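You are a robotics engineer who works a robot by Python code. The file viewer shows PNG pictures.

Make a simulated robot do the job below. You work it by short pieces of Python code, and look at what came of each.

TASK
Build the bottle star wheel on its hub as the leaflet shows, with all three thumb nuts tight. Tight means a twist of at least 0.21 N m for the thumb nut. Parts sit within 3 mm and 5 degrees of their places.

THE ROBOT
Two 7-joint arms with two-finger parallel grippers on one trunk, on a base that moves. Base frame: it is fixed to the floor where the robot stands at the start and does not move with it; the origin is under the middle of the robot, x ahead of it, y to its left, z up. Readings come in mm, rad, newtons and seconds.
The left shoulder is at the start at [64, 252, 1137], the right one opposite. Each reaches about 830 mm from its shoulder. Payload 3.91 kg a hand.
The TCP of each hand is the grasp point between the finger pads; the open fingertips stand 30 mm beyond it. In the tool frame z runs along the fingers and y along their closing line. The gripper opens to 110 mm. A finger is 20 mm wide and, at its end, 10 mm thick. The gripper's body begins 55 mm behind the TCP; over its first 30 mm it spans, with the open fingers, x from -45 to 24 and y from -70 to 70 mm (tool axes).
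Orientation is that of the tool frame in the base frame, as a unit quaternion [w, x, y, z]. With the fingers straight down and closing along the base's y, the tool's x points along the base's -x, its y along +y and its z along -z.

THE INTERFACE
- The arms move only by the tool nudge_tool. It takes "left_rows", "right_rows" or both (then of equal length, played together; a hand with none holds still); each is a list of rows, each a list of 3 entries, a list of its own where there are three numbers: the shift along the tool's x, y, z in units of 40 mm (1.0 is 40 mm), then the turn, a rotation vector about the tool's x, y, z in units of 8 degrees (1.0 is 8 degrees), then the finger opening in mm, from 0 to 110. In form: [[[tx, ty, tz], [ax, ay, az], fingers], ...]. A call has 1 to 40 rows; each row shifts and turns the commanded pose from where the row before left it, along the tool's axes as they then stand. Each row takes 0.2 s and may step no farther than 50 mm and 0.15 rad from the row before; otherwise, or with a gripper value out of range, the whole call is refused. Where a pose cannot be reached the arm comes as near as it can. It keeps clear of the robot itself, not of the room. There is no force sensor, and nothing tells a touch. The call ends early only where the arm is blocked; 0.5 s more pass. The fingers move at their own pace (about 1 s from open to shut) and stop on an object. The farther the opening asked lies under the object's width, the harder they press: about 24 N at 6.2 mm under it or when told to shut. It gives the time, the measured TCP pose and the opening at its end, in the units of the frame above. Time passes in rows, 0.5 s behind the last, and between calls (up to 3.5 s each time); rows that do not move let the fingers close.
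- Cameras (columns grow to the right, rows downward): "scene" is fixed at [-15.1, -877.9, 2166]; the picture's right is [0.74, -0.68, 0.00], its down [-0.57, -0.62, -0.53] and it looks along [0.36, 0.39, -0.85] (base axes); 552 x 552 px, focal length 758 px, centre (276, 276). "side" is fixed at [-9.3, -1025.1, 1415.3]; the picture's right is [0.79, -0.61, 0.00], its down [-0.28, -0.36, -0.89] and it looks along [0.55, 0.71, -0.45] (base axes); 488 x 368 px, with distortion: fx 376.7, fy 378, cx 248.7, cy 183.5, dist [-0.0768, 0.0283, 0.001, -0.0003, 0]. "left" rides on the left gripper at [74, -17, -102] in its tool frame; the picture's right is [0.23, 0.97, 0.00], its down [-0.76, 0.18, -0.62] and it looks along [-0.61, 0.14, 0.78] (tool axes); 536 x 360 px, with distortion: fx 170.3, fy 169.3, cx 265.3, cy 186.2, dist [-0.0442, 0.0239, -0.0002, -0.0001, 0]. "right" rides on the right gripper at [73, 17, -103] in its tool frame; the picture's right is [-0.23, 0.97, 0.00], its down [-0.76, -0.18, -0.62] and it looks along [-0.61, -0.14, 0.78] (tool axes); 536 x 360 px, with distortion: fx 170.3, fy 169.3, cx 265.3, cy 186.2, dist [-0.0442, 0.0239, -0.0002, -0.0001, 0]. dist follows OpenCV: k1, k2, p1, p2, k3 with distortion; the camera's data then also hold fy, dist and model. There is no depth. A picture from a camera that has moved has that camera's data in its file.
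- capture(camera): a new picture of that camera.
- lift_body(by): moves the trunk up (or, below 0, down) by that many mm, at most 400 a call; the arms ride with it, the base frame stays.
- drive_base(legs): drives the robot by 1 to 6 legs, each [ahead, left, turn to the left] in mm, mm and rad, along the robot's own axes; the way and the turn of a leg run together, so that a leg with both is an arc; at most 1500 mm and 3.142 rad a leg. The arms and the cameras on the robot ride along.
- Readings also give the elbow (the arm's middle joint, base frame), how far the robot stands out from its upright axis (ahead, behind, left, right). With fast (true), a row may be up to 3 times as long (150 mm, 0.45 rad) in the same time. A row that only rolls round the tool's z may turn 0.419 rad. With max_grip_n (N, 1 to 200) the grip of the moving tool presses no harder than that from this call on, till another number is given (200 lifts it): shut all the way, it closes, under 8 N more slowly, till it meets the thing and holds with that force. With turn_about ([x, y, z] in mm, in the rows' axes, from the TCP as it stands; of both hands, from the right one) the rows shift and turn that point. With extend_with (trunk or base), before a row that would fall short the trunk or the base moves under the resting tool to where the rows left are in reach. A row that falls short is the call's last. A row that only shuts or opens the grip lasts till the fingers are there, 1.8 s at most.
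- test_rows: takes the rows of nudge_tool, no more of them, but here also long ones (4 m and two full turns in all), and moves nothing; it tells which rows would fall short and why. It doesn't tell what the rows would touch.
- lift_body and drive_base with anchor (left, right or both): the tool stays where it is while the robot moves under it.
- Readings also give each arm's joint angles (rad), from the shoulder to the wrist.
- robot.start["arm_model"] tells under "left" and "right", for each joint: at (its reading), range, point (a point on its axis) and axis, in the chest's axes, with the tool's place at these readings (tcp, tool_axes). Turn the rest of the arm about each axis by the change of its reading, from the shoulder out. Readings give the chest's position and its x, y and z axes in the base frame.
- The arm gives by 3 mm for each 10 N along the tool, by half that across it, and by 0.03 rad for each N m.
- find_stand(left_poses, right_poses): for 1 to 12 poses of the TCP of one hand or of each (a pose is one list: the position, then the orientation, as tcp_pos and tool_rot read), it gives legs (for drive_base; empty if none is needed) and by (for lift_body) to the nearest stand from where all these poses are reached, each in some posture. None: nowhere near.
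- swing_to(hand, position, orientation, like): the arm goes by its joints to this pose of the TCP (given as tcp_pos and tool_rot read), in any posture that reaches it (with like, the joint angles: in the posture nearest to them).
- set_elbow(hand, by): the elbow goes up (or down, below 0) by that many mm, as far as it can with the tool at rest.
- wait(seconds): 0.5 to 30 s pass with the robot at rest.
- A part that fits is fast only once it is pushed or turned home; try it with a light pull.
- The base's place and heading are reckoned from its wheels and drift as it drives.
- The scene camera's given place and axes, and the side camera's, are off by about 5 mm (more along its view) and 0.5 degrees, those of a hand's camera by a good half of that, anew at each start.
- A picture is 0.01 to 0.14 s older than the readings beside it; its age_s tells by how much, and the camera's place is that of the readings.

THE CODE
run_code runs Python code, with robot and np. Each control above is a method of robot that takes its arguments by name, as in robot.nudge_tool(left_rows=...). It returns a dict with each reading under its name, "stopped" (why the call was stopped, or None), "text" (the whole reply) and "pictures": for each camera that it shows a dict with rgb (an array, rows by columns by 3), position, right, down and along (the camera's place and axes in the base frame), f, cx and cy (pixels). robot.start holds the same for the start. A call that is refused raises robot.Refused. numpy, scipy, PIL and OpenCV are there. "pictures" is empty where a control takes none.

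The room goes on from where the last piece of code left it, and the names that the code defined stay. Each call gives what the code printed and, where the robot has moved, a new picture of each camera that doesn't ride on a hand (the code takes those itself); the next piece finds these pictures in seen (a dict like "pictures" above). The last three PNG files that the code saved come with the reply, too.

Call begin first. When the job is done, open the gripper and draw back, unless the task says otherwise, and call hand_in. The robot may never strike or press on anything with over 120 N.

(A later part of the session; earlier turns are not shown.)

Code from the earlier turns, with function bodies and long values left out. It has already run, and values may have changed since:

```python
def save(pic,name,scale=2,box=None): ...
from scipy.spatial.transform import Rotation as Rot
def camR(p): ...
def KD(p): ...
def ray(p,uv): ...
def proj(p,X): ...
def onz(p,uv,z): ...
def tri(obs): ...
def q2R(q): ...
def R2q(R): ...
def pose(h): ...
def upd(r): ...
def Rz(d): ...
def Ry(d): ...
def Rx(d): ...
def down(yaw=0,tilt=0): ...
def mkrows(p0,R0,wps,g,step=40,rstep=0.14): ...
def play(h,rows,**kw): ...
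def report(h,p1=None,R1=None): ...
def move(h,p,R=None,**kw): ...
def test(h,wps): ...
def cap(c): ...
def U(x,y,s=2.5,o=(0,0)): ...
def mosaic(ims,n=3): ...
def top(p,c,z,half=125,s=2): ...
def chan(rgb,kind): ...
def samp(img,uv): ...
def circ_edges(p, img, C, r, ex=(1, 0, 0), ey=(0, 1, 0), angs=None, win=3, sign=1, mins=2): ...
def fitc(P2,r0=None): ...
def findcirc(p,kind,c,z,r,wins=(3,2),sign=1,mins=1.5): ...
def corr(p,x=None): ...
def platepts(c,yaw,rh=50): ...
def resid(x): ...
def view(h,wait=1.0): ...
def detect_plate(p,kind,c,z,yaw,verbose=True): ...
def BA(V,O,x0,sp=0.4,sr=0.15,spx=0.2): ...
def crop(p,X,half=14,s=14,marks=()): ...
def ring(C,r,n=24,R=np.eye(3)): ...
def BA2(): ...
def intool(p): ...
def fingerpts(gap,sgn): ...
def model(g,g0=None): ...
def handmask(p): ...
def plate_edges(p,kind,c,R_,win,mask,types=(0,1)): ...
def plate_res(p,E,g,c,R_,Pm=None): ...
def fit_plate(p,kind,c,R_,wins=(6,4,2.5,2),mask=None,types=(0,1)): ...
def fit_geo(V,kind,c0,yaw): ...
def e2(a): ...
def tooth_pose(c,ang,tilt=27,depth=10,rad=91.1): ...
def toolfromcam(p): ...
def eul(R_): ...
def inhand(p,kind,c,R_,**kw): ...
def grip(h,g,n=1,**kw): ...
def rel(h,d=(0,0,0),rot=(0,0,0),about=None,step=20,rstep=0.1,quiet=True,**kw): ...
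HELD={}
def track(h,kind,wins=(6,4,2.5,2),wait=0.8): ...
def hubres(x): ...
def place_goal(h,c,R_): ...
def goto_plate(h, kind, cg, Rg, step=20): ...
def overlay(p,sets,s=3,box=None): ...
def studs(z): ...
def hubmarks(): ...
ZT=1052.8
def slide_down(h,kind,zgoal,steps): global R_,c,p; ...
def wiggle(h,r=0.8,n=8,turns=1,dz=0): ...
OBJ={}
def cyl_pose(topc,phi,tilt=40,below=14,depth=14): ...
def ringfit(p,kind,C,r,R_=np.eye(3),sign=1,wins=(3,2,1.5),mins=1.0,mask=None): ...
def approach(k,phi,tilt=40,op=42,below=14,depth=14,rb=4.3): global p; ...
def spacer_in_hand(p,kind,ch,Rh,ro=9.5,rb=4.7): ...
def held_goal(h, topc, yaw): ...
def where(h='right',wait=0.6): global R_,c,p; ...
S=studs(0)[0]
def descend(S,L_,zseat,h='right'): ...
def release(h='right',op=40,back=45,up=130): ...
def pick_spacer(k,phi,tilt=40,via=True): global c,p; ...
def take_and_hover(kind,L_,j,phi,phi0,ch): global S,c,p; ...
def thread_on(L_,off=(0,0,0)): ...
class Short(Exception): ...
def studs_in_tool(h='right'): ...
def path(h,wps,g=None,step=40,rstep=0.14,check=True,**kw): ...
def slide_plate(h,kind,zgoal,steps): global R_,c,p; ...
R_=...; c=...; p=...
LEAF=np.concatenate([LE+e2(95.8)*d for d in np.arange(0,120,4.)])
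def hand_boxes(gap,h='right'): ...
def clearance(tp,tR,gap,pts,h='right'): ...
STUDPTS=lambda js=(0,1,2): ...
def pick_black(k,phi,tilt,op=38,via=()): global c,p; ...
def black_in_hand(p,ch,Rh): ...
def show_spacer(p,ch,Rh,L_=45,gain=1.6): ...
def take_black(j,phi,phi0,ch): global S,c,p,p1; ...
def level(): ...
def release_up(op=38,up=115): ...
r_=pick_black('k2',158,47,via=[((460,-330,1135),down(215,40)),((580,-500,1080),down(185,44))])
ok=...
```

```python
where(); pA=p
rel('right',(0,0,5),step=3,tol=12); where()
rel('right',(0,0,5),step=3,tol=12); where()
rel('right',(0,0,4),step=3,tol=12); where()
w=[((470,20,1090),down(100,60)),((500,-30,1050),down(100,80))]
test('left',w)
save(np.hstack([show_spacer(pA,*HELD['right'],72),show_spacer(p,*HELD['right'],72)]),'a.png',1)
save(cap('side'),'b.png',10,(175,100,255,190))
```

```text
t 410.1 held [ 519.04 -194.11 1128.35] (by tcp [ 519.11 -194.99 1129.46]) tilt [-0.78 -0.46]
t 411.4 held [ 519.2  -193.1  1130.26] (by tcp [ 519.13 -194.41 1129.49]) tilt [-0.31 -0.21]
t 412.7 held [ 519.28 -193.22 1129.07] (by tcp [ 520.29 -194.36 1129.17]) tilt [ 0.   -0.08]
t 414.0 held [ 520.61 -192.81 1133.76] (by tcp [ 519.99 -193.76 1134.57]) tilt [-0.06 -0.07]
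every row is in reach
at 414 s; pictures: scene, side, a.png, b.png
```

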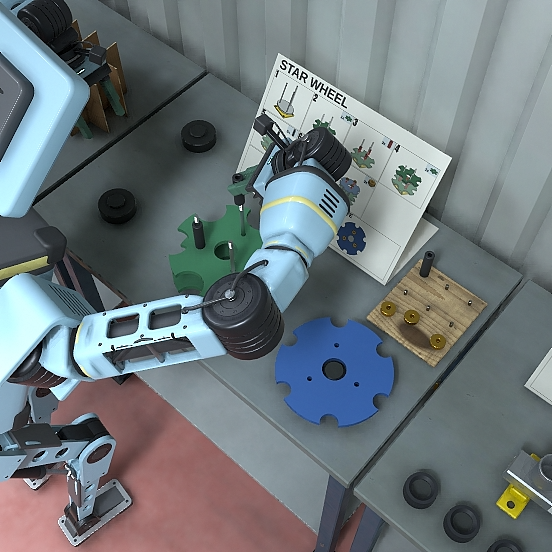

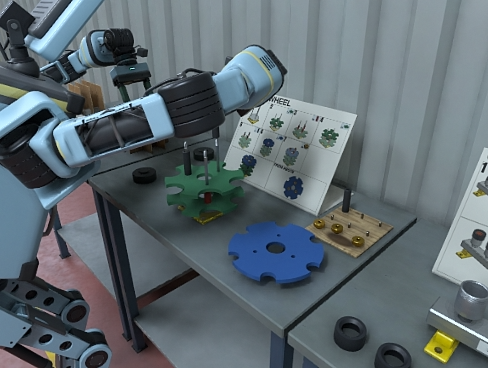

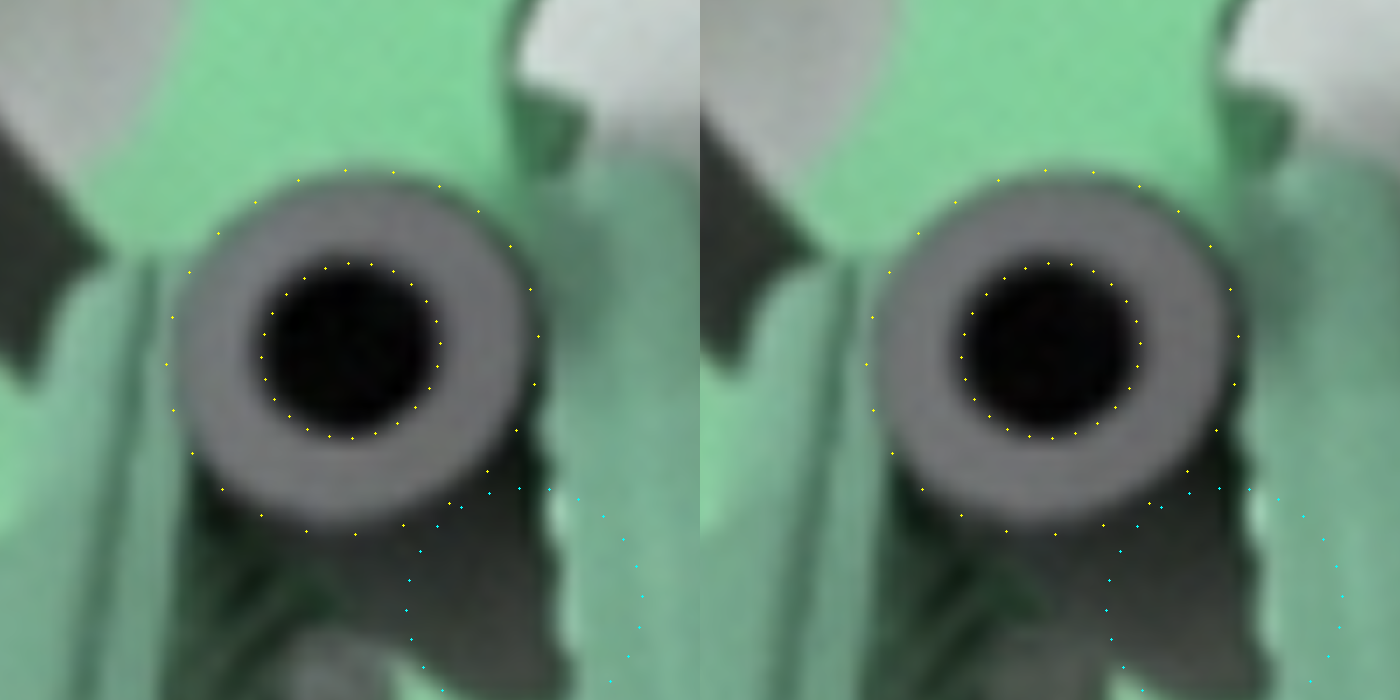

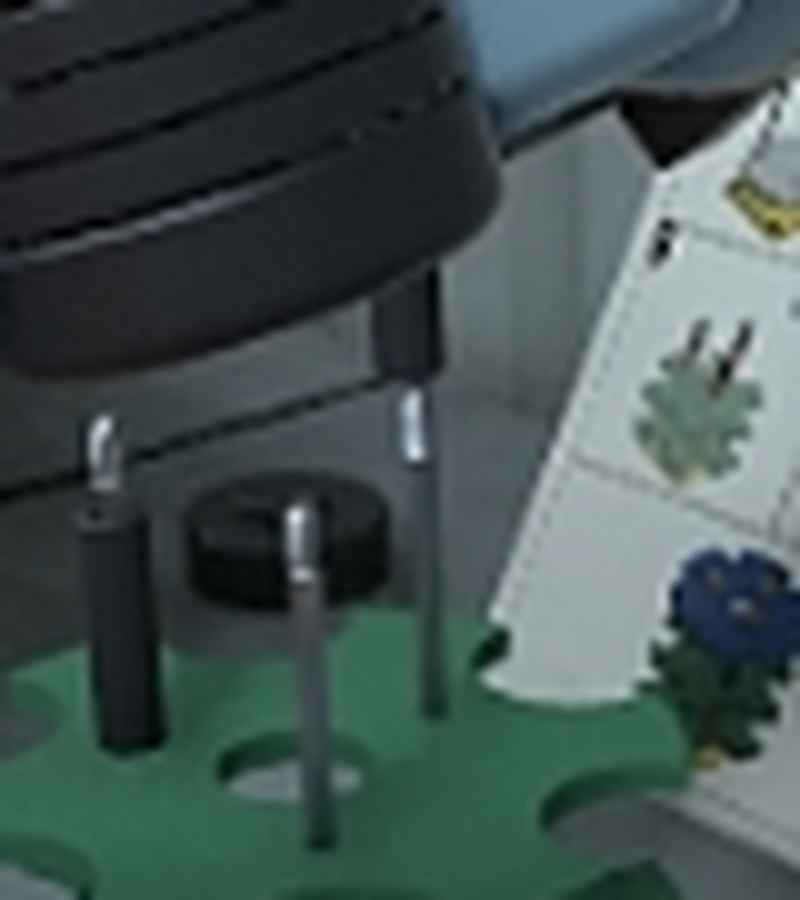

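```python
rel('right',(0,0,3),step=3); where()
path('left',[((480,10,1090),down(100,55)),((520,-60,1040),down(100,78)),((520,-100,1030),down(100,78))],g=70,step=25)
pl=view('left'); where()
Rw=R_; 
marks=[(ring(X,3,12),(255,0,0)) for X in studs(ZT)]+[(ring(c-72*Rw[:,2],9,24,Rw),(0,255,255)),(ring(c,9,24,Rw),(255,255,0))]+[(ring(studs(z)[1],9,16),(255,255,0)) for z in (957,1029)]+[(ring(studs(957)[0],4,16),(255,255,0))]
save(overlay(corr(pl),marks,6,(190,0,400,200)),'a.png',1)
```

```text
t 415.1 held [ 518.95 -193.65 1136.85] (by tcp [ 519.99 -194.26 1136.97]) tilt [-0.   -0.18]
left tcp [ 522.2  -99.1 1028.9] gap 69.8 q [ 1.61  0.39 -1.22  1.71 -1.52  0.47 -0.42] err [ 2.2  0.9 -1.1] rot [ 0.07  0.34 -0.05]
t 419.4 held [ 518.94 -193.65 1136.75] (by tcp [ 519.98 -194.36 1136.87]) tilt [ 0.   -0.19]
at 419 s; pictures: scene, side, a.png
```

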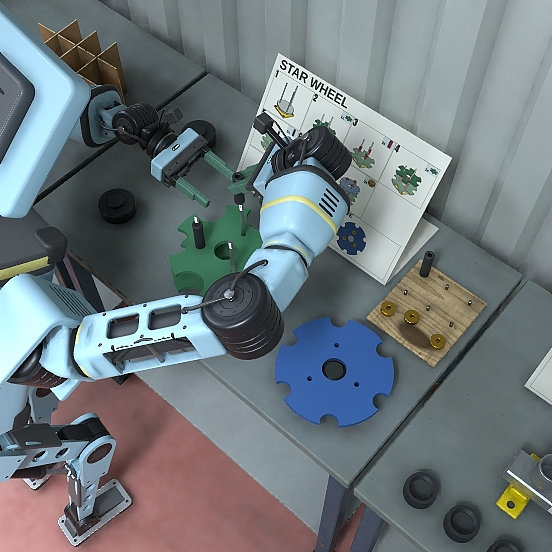

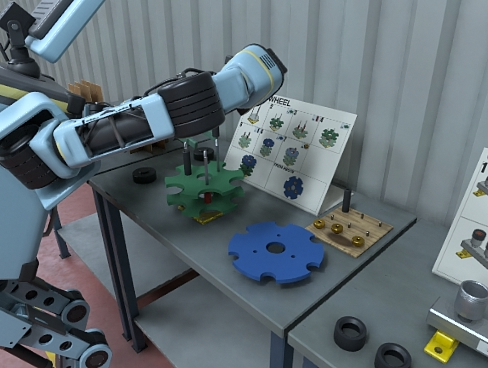

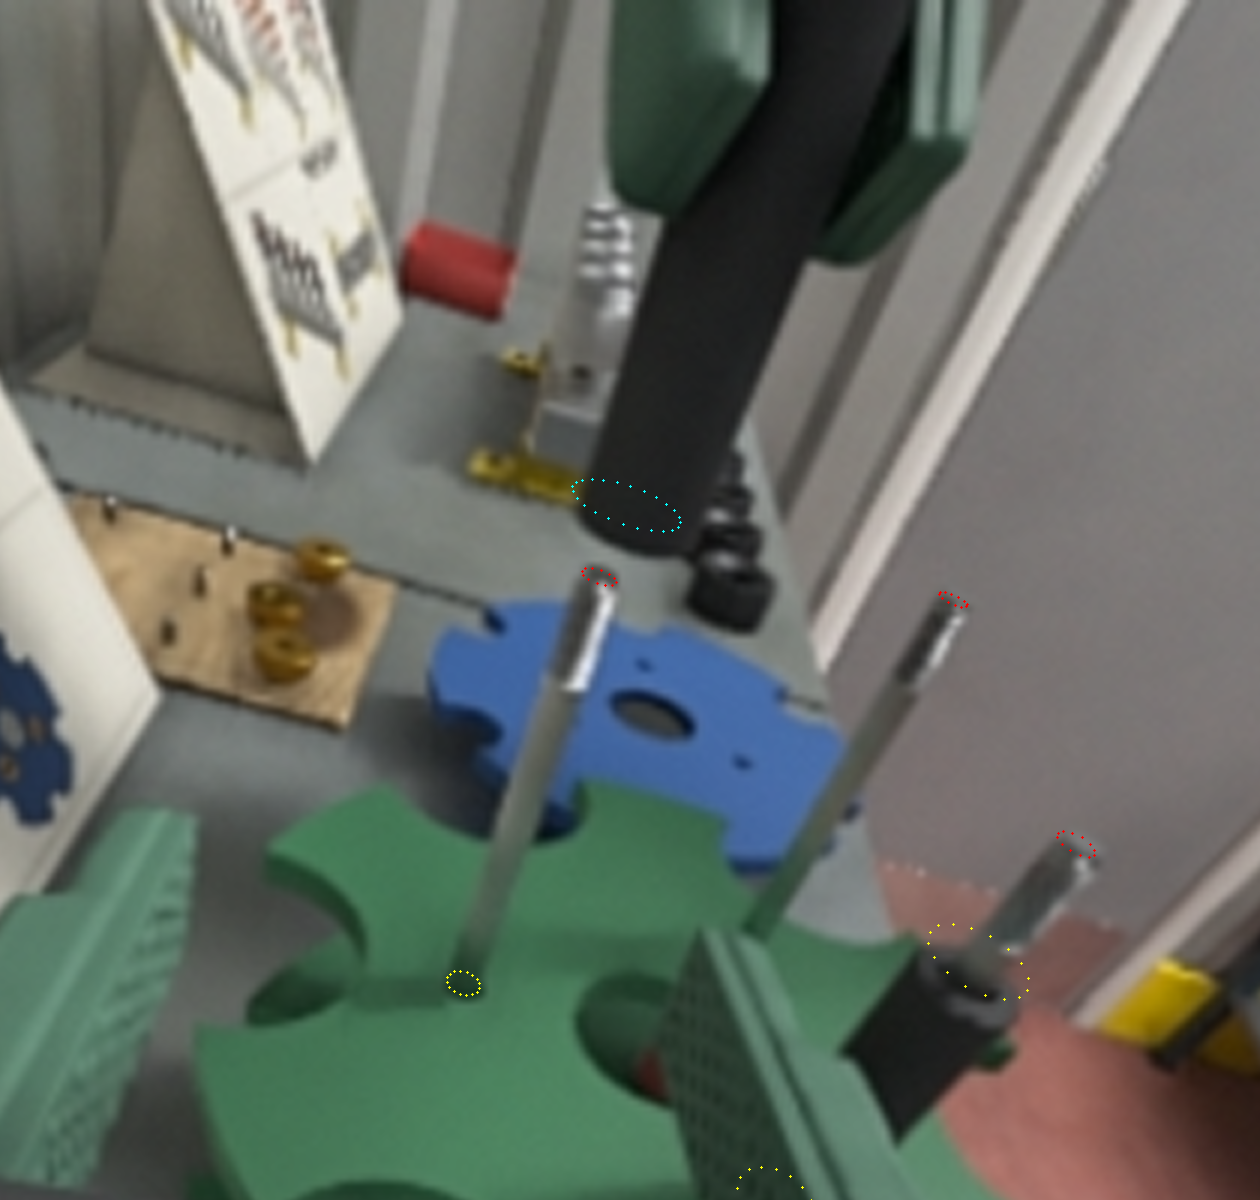

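```python
ch,Rh=HELD['right']; o=np.array(intool(p)['position']); print(o)
ch2=o+(ch-o)*(1+4.7/abs((ch-o)@Rh[:,2])); print(ch,ch2)
HELD['right']=(ch2,Rh); where(wait=0)
rel('right',(*(S-c)[:2],-(c[2]-70-ZT-3.5)),step=3); where()
pl=view('left',0)
def sideview(pl,L_,r=9):
    marks=[(ring(X,3,12),(255,0,0)) for X in studs(ZT)]+[(ring(c-L_*R_[:,2],r,24,R_),(0,255,255)),(np.array([S+[0,0,z] for z in range(1000,1130,3)]),(255,255,0))]
    return crop(corr(pl),S+[0,0,ZT],half=35,s=12,marks=marks)
save(sideview(pl,70),'a.png',1); save(cap('side'),'b.png',10,(175,100,255,190))
```

```text
[  73.49   16.97 -102.53]
[15.75  0.77  0.91] [13.34  0.09  5.23]
t 419.4 held [ 517.68 -192.53 1132.05] (by tcp [ 518.72 -193.24 1132.17]) tilt [ 0.   -0.19]
t 420.8 held [ 519.22 -195.42 1127.42] (by tcp [ 519.42 -195.54 1125.87]) tilt [ 0.07 -0.01]
at 421 s; pictures: scene, side, a.png, b.png
```

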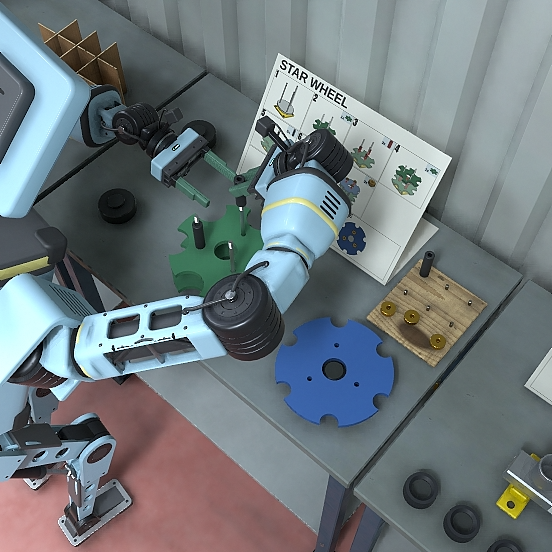

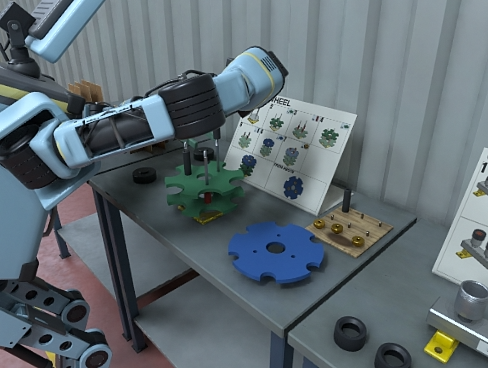

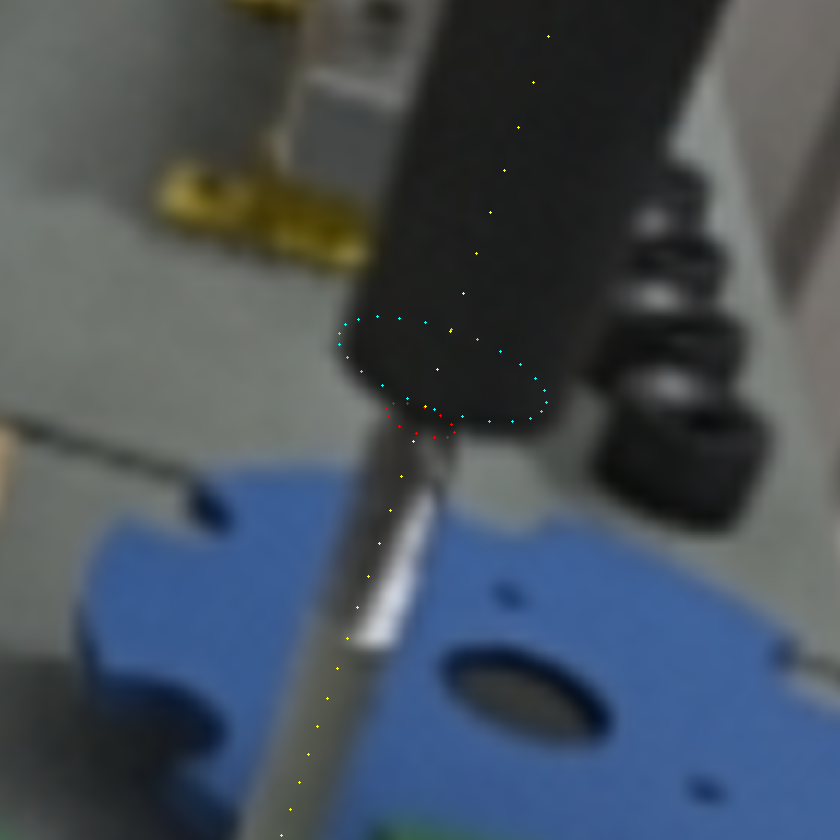

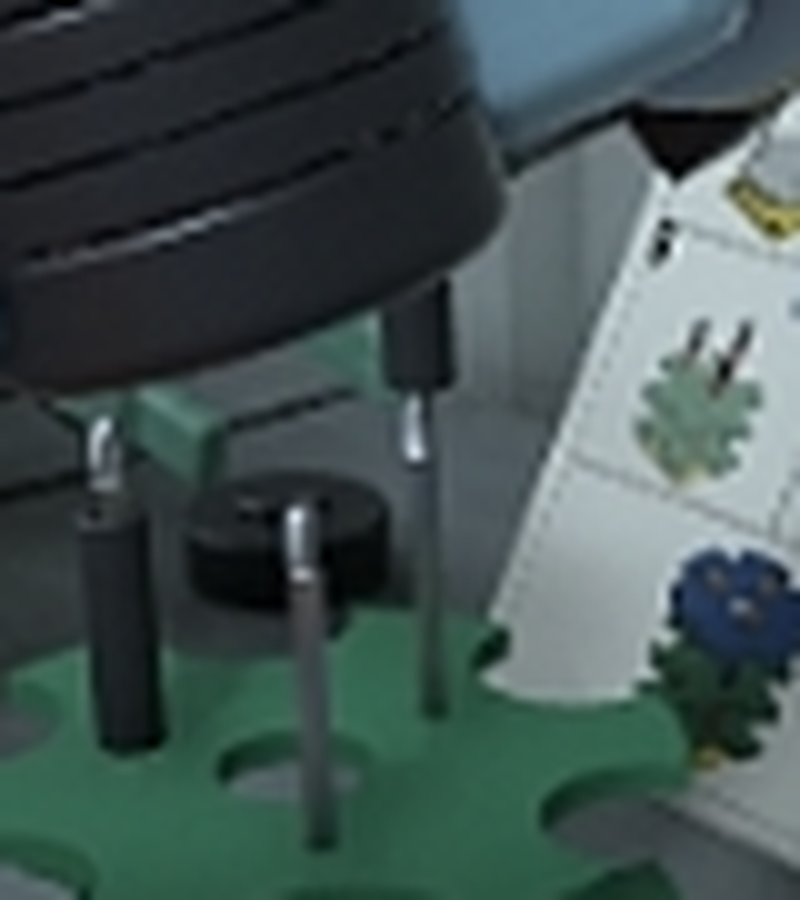

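```python
rel('right',(0.7,0.5,-2),step=2); where()
rel('right',(0,0,-4.5),step=2); where()
ok=c[2]-70<ZT-1.5
pl=view('left',0); save(sideview(pl,70),'a.png',1)
if ok: ok=descend(S,70,956.5)
print(ok); save(cap('left'),'b.png',2)
```

```text
t 422.1 held [ 520.16 -193.72 1124.78] (by tcp [ 519.62 -194.64 1124.17]) tilt [-0.04 -0.09]
t 423.8 held [ 520.28 -193.51 1118.69] (by tcp [ 520.94 -195.64 1119.68]) tilt [ 0.06 -0.1 ]
t 424.9 held [ 520.43 -194.41 1113.94] (by tcp [ 520.62 -194.14 1115.37]) tilt [-0.04 -0.04]
t 426.1 held [ 520.7  -195.56 1109.89] (by tcp [ 519.72 -195.94 1109.67]) tilt [ 0.01 -0.1 ]
t 427.3 held [ 519.17 -193.34 1105.48] (by tcp [ 520.14 -194.34 1104.78]) tilt [-0.03 -0.22]
t 428.5 held [ 520.8  -193.58 1100.91] (by tcp [ 520.32 -193.24 1100.47]) tilt [-0.11 -0.12]
t 429.7 held [ 520.67 -194.42 1095.2 ] (by tcp [ 520.13 -196.04 1094.77]) tilt [-0.11 -0.12]
t 431.2 held [ 519.89 -195.05 1083.8 ] (by tcp [ 521.03 -194.84 1081.67]) tilt [ 0.06 -0.11]
t 432.7 held [ 520.17 -194.23 1069.98] (by tcp [ 519.93 -194.94 1071.07]) tilt [ 0.02 -0.09]
t 434.5 held [ 518.82 -195.28 1046.82] (by tcp [ 520.   -196.15 1045.18]) tilt [-0.24 -0.15]
t 435.9 held [ 519.69 -194.58 1028.92] (by tcp [ 519.52 -194.04 1028.56]) tilt [ 0.14 -0.13]
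t 437.0 held [ 519.17 -195.48 1026.74] (by tcp [ 519.42 -195.94 1026.67]) tilt [-0.03 -0.04]
True
at 437 s; pictures: scene, side, a.png, b.png
```

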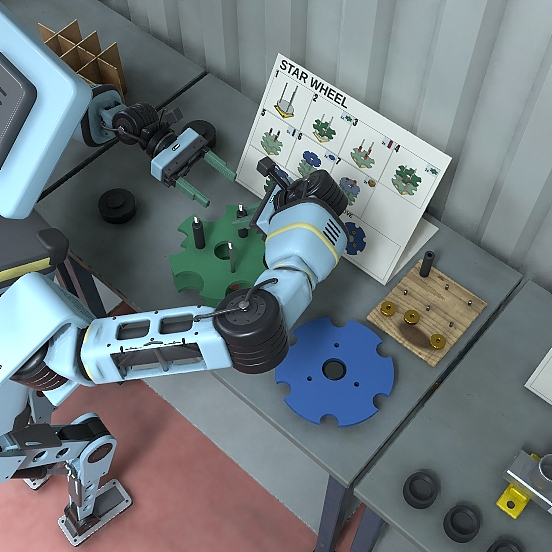

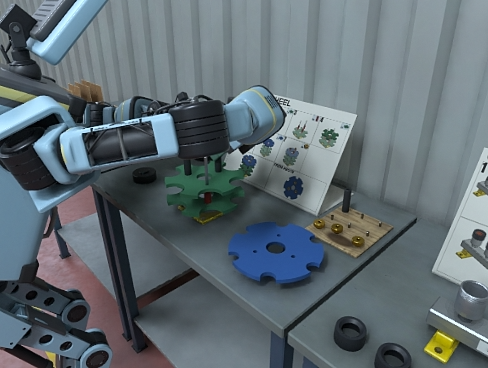

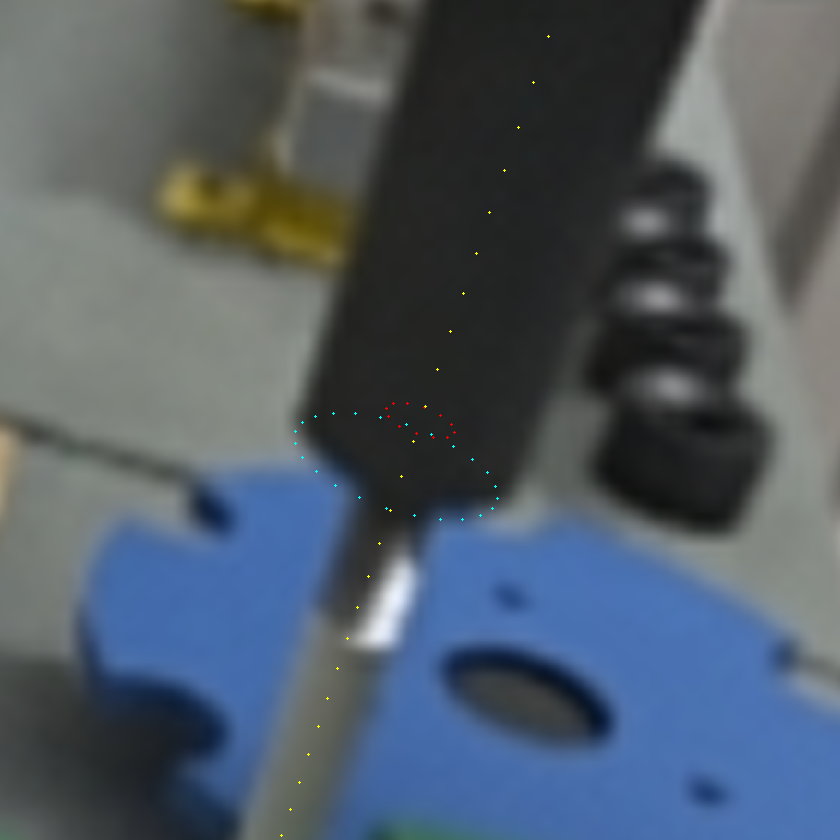

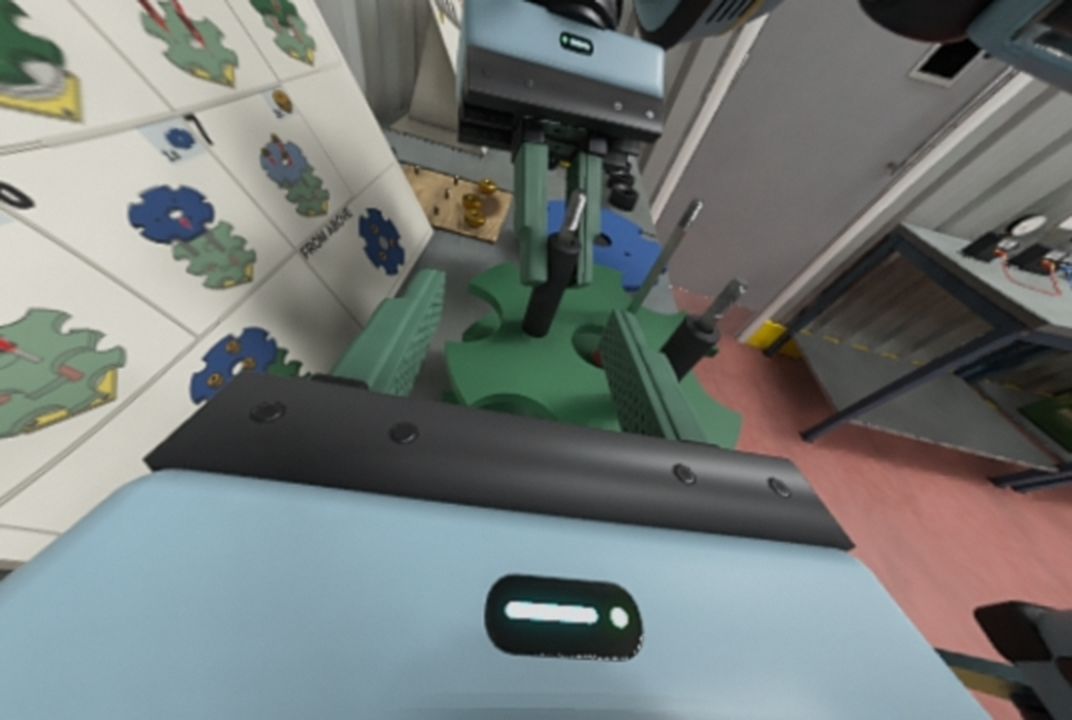

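```python
release_up()
OBJ['k0']=np.array([768.4,-465.1,929.])
gp,gR=cyl_pose(OBJ['k0'],205,42,below=18)
print([clearance(q,gR,34,LEAF).min().round(0) for q in (gp,gp+[0,0,30],gp+20*e2(205)+[0,0,35],gp+70*e2(205)+[0,0,70],gp+55*e2(205)+[0,0,100])])
r_=pick_black('k0',207,42,op=34,via=[((540,-330,1135),down(260,44)),((590,-500,1080),down(215,42))])
save(show_spacer(p,r_[0],HELD['right'][1],70),'a.png',1); save(p,'b.png',2)
```

```text
gap 37.8
right tcp [ 522.8 -206.  1136.9] gap 37.8 q [-0.6   2.38  1.15  1.33 -0.39  1.53 -1.5 ]
[np.float64(14.0), np.float64(10.0), np.float64(20.0), np.float64(53.0), np.float64(52.0)]
right tcp [ 744.6 -477.3  953.8] gap 33.8 q [-1.04  2.48  1.02  0.46 -0.48  0.9  -0.99] err [ 2.37  1.13 -0.6 ] rot [-0.33  0.09  0.26]
top (array([ 769.79, -464.03,  929.  ]), np.float64(4.5), np.float64(0.15), 36) [ 768.4 -465.1  929. ]
right hand would fall short: row 3, 4 (row 3: joint 1, 2 at its end (1 is at the shoulder); short by 8.0 mm and 0.0 rad; the last pose is in reach with the trunk moved by -50.0 mm; with extend_with the robot looks for a place from which the rows are in reach)
Traceback (most recent call last):
  File "code59", line 6, in <module>
    r_=pick_black('k0',207,42,op=34,via=[((540,-330,1135),down(260,44)),((590,-500,1080),down(215,42))])
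  File "code50", line 9, in pick_black
    rel('right',gp-tp,np.degrees(Rot.from_matrix(gR@tR.T).as_rotvec()),step=10); p=view('right')
    ~~~^^^^^^^^^^^^^^^^^^^^^^^^^^^^^^^^^^^^^^^^^^^^^^^^^^^^^^^^^^^^^^^^^^^^^^^^
  File "code18", line 7, in rel
    return path(h,[(a+dR@(p0-a)+np.array(d),dR@R0)],step=step,rstep=rstep,quiet=quiet,**kw)
  File "code40", line 8, in path
    if 'every row' not in t['text']: print(t['text']); raise Short()
                                                       ^^^^^^^^^^^^^
Short
at 445 s; pictures: scene, side
```

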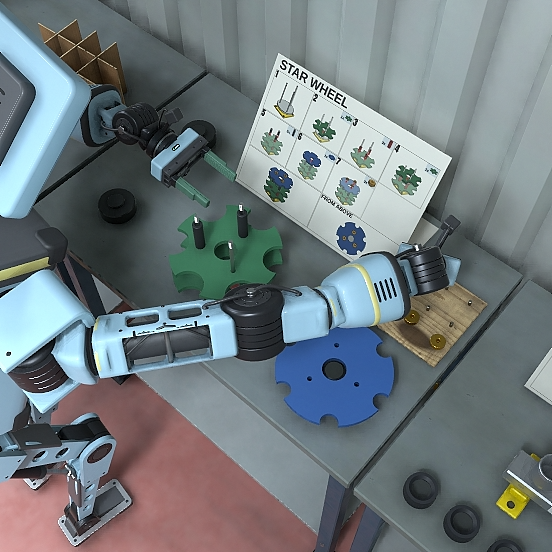

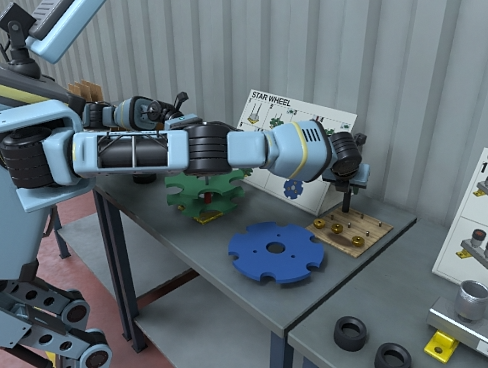

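```python
print(OBJ['k0'])
for phi,tilt in [(200,42),(195,42),(200,46),(195,45),(192,44)]:
    gp,gR=cyl_pose(OBJ['k0'],phi,tilt,below=18); p0,R0=pose('right')
    rows=mkrows(p0,R0,[(gp+20*e2(phi)+[0,0,35],gR),(gp,gR),(gp+[0,0,-4],gR)],32,step=10)
    print(phi,tilt,clearance(gp,gR,32,LEAF).round(0),clearance(gp+[0,0,30],gR,19,LEAF).min().round(0),robot.test_rows(right_rows=rows)['text'][:110])
```

```text
[ 769.1  -464.57  929.  ]
200 42 [67. 28. 62. 13. 25. 44. 63. 45.] 16.0 every row is in reach
195 42 [66. 28. 60. 11. 22. 40. 59. 45.] 16.0 every row is in reach
200 46 [67. 29. 62. 13. 28. 44. 68. 52.] 17.0 every row is in reach
195 45 [66. 29. 61. 11. 24. 40. 63. 50.] 16.0 every row is in reach
192 44 [65. 29. 60. 10. 21. 37. 60. 48.] 15.0 every row is in reach
at 445 s; pictures: scene, side
```

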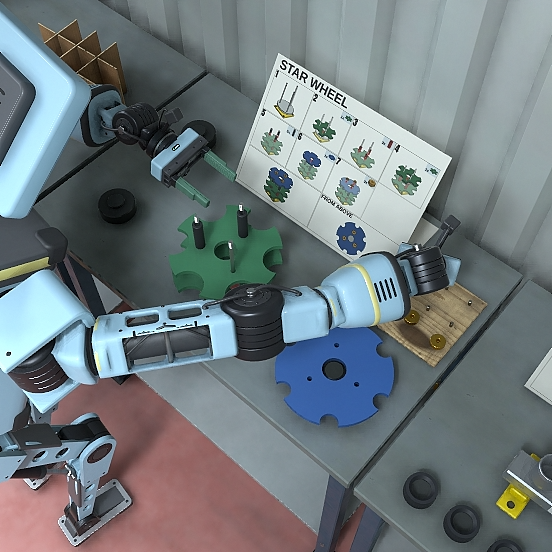

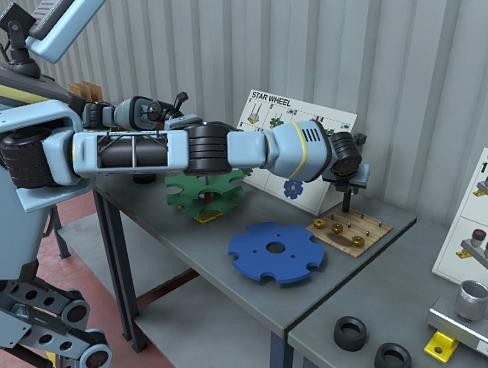

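```python
gp,gR=cyl_pose(OBJ['k0'],198,44,below=18)
move('right',gp+20*e2(198)+[0,0,35],gR,g=33); p=view('right'); tp,tR=toolfromcam(p)
f=ringfit(corr(p),'gray',OBJ['k0'],4.5,mins=0.6); print(f); OBJ['k0']=0.5*(OBJ['k0']+f[0])
gp,gR=cyl_pose(OBJ['k0'],198,44,below=18)
rel('right',gp-tp,np.degrees(Rot.from_matrix(gR@tR.T).as_rotvec()),step=8); p=view('right')
tp,tR=toolfromcam(p); ch=tR.T@(OBJ['k0']-tp); r_=black_in_hand(p,ch,tR.T); print('before grip',r_,ch)
save(p,'c.png',2)
if abs(r_[0][1])<2.5 and r_[3]<0.3 and sum(r_[2])>30:
    take_black(2,235,198,r_[0])
```

```text
right tcp [ 742.9 -475.2  955.3] gap 33.8 q [-0.96  2.37  0.96  0.76 -0.63  0.64 -0.7 ] err [ 2.07 -1.45 -0.77] rot [0.34 0.17 0.14]
(array([ 769.22, -464.09,  929.  ]), np.float64(4.29), np.float64(0.22), 36)
before grip (array([12.04,  0.13,  1.78]), array([9.18, 4.24]), [33, 36], np.float64(0.13050642109676058)) [11.52 -0.83  1.27]
gap 25.8
gap 18.8
right tcp [ 444.  -251.8 1126.7] gap 18.8 q [ 0.    1.87  0.74  2.19 -1.06  0.87 -0.19] err [0.25 1.76 0.02] rot [-0.24  0.1  -0.19]
(array([11.99,  0.  ,  1.73]), array([9.48, 4.27]), [33, 36], np.float64(0.12472411519764925))
t 458.0 held [ 451.58 -244.23 1135.39] (by tcp [ 450.19 -243.47 1133.97]) tilt [-0.09  0.21]
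stud [ 449.56 -245.58    0.  ]
at 458 s; pictures: scene, side, c.png, a.png, b.png
```

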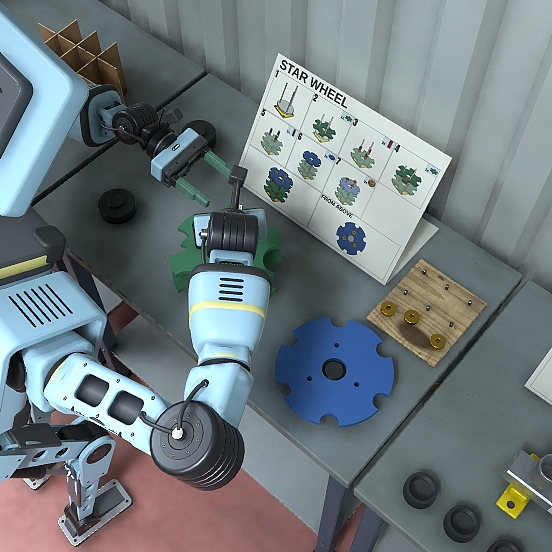

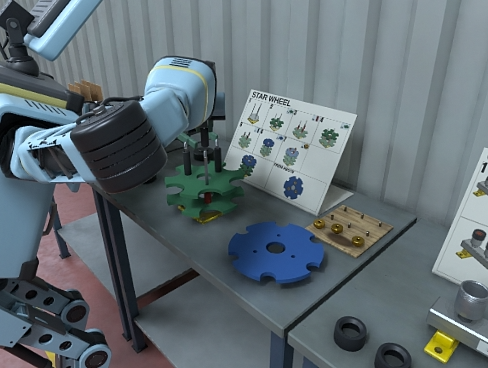

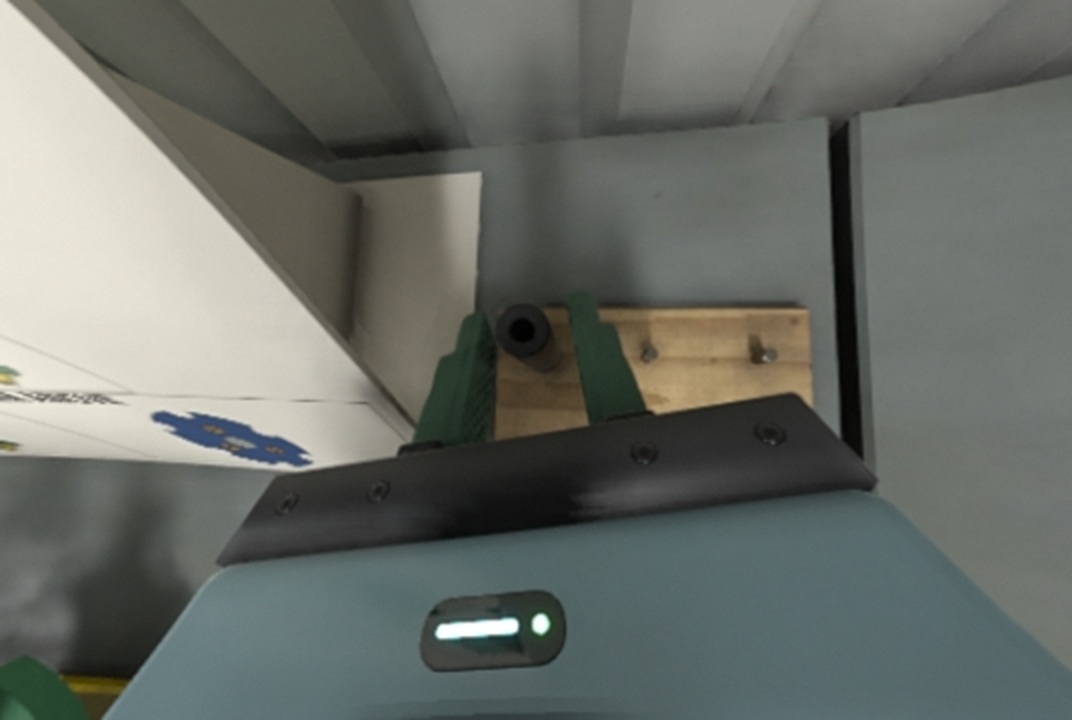

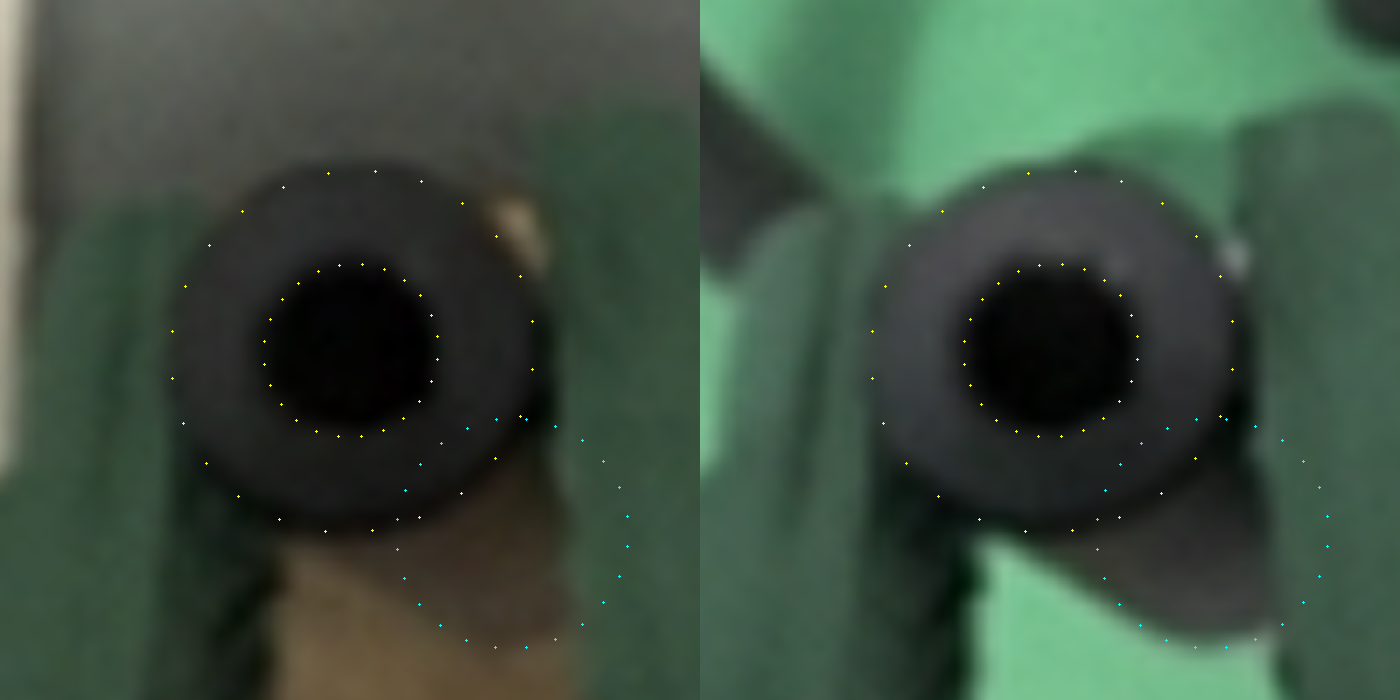

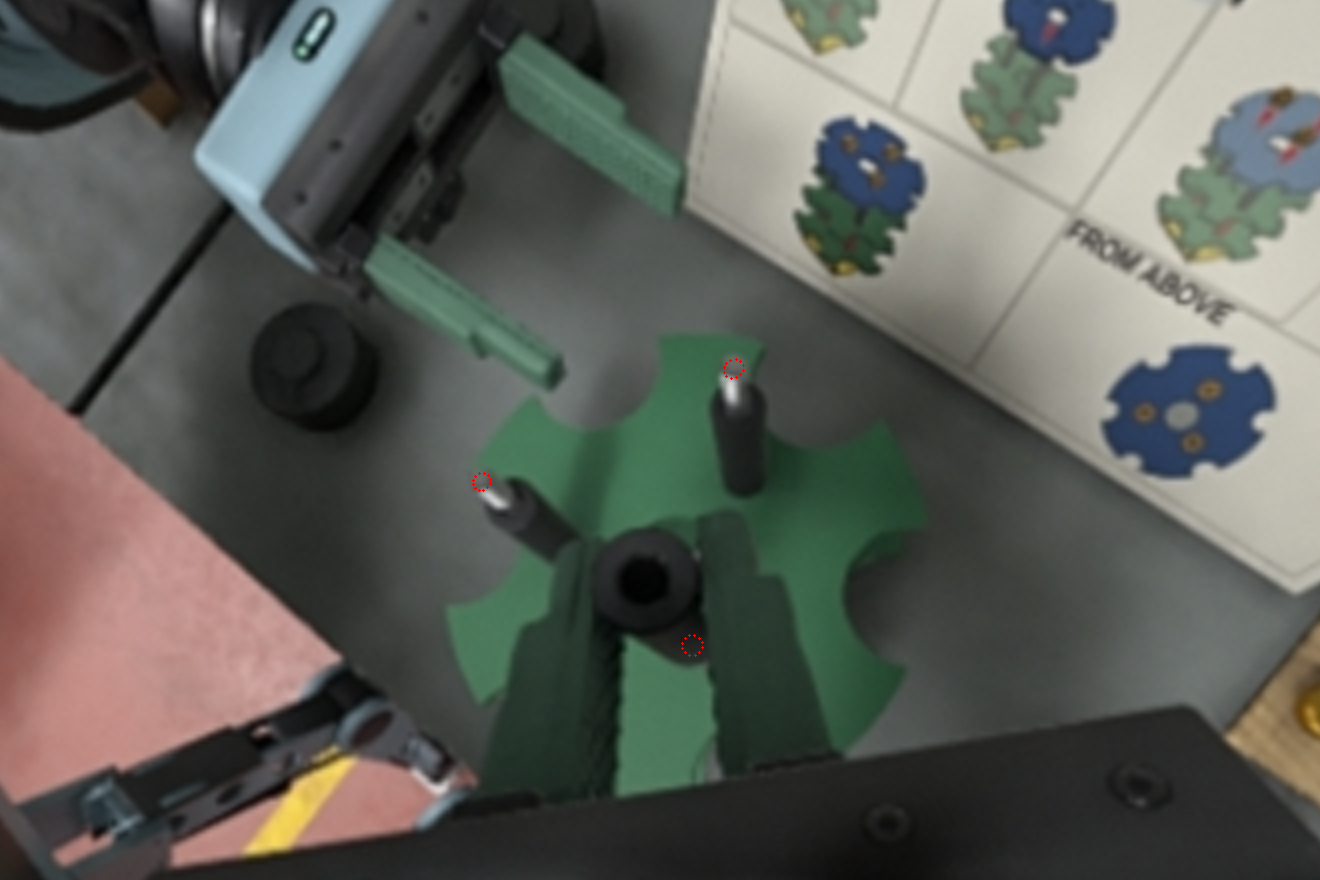

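```python
rel('right',(*(S-c)[:2],-(c[2]-70-ZT-5)),step=3); where()
rel('right',(*(0.5*(S-c)[:2]),-(c[2]-70-ZT-3)),step=3); where()
pl=view('left',0); save(sideview(pl,70),'a.png',1); save(cap('side'),'b.png',10,(175,110,255,190))
```

```text
t 459.4 held [ 449.73 -246.59 1128.67] (by tcp [ 448.91 -247.98 1127.37]) tilt [-0.09  0.26]
t 460.5 held [ 449.52 -244.88 1125.75] (by tcp [ 449.29 -245.67 1124.77]) tilt [-0.1   0.32]
at 461 s; pictures: scene, side, a.png, b.png
```

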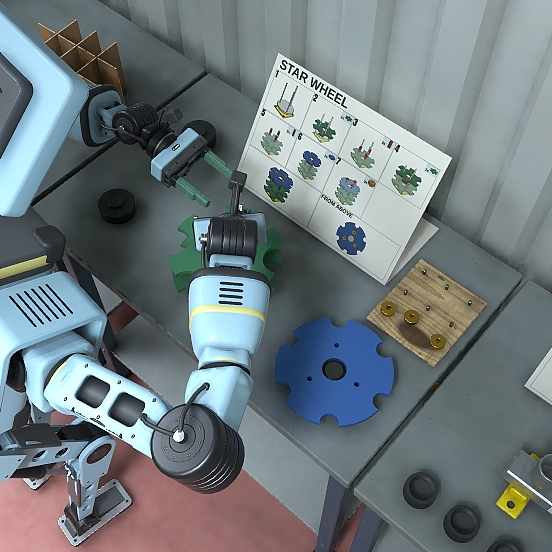

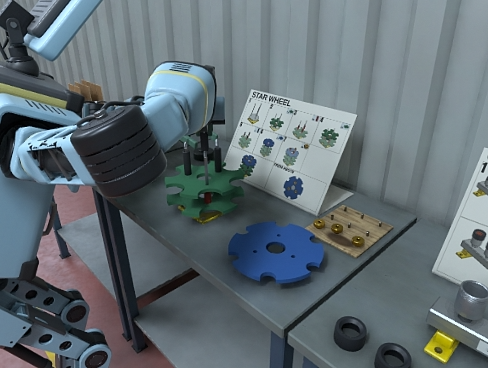

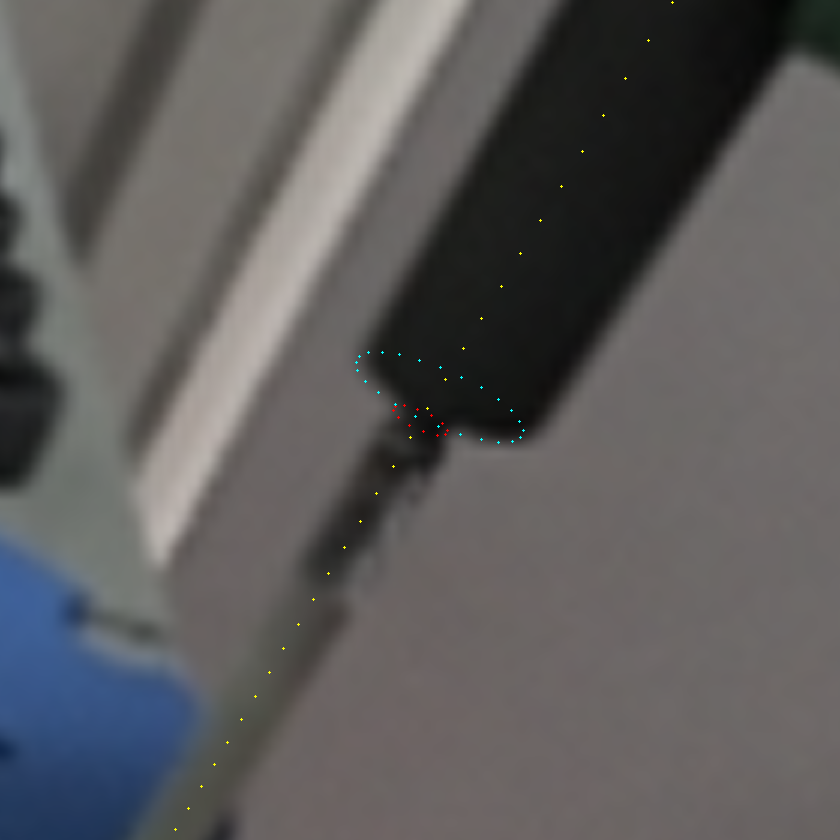

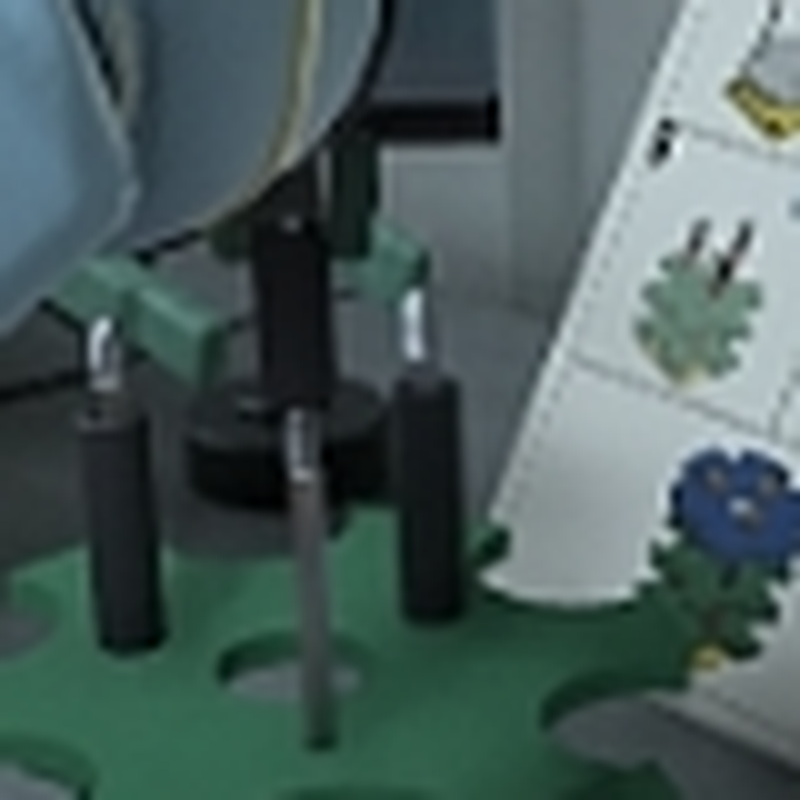

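```python
rel('right',(0.6,-0.4,-2),step=2); where()
rel('right',(0,0,-4),step=2); where()
ok=c[2]-70<ZT-1.3
if ok: ok=descend(S,70,956.5)
print(ok)
if ok:
    release_up()
    path('left',[((510,-20,1060),down(100,70)),((440,90,1110),down(96,30))],step=25)
    move('right',(450,-330,1110),down(250,30),g=100)
    p=view('right'); save(p,'a.png',2.5)
    f=fit_plate(corr(p),'green',[469.9,-199.9,957],Rz(6)); print(f[0],eul(f[1]),f[2])
```

```text
t 461.6 held [ 449.52 -246.01 1123.9 ] (by tcp [ 449.61 -246.48 1123.47]) tilt [-0.07  0.23]
t 462.9 held [ 450.35 -245.75 1119.59] (by tcp [ 449.21 -245.78 1119.37]) tilt [-0.1   0.22]
t 464.3 held [ 449.1  -246.15 1114.42] (by tcp [ 448.71 -246.21 1114.69]) tilt [-0.06  0.18]
t 465.4 held [ 449.26 -245.54 1110.29] (by tcp [ 450.81 -246.19 1109.57]) tilt [-0.07  0.25]
t 466.6 held [ 449.04 -246.28 1104.91] (by tcp [ 449.61 -246.48 1104.47]) tilt [-0.12  0.13]
t 467.8 held [ 451.27 -244.83 1099.89] (by tcp [ 450.11 -245.58 1099.47]) tilt [-0.05  0.26]
t 469.0 held [ 449.08 -246.69 1094.8 ] (by tcp [ 448.42 -246.18 1094.06]) tilt [0.01 0.31]
t 470.5 held [ 450.13 -246.27 1082.45] (by tcp [ 449.31 -245.98 1081.77]) tilt [-0.1   0.31]
t 472.0 held [ 449.97 -245.84 1071.36] (by tcp [ 449.52 -245.68 1070.16]) tilt [-0.12  0.25]
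t 473.9 held [ 451.32 -245.44 1045.82] (by tcp [ 449.03 -245.1  1045.06]) tilt [-0.04  0.21]
t 475.3 held [ 449.37 -244.7  1030.37] (by tcp [ 447.62 -245.1  1029.58]) tilt [-0.07  0.3 ]
t 476.5 held [ 449.09 -245.2  1026.44] (by tcp [ 450.02 -245.4  1026.28]) tilt [-0.1   0.34]
True
gap 37.7
right tcp [ 443.4 -253.2 1134.9] gap 37.7 q [ 0.07  1.88  0.71  2.18 -1.03  0.88 -0.2 ]
left tcp [ 439.1   91.1 1109. ] gap 69.8 q [ 2.12  0.73 -1.24  2.   -1.27  1.37 -0.16] err [-0.9  1.1 -1. ] rot [-0.12 -0.36 -0.11]
right tcp [ 450.1 -330.5 1108. ] gap 100.3 q [-0.05  1.89  0.74  1.92 -0.9   1.25 -0.71] err [ 0.1 -0.5 -2. ] rot [0.04 0.09 0.47]
[ 469.8  -200.27  958.06] [-0.76  1.11  6.4 ] (150, 0.26)
at 484 s; pictures: scene, side, a.png
```

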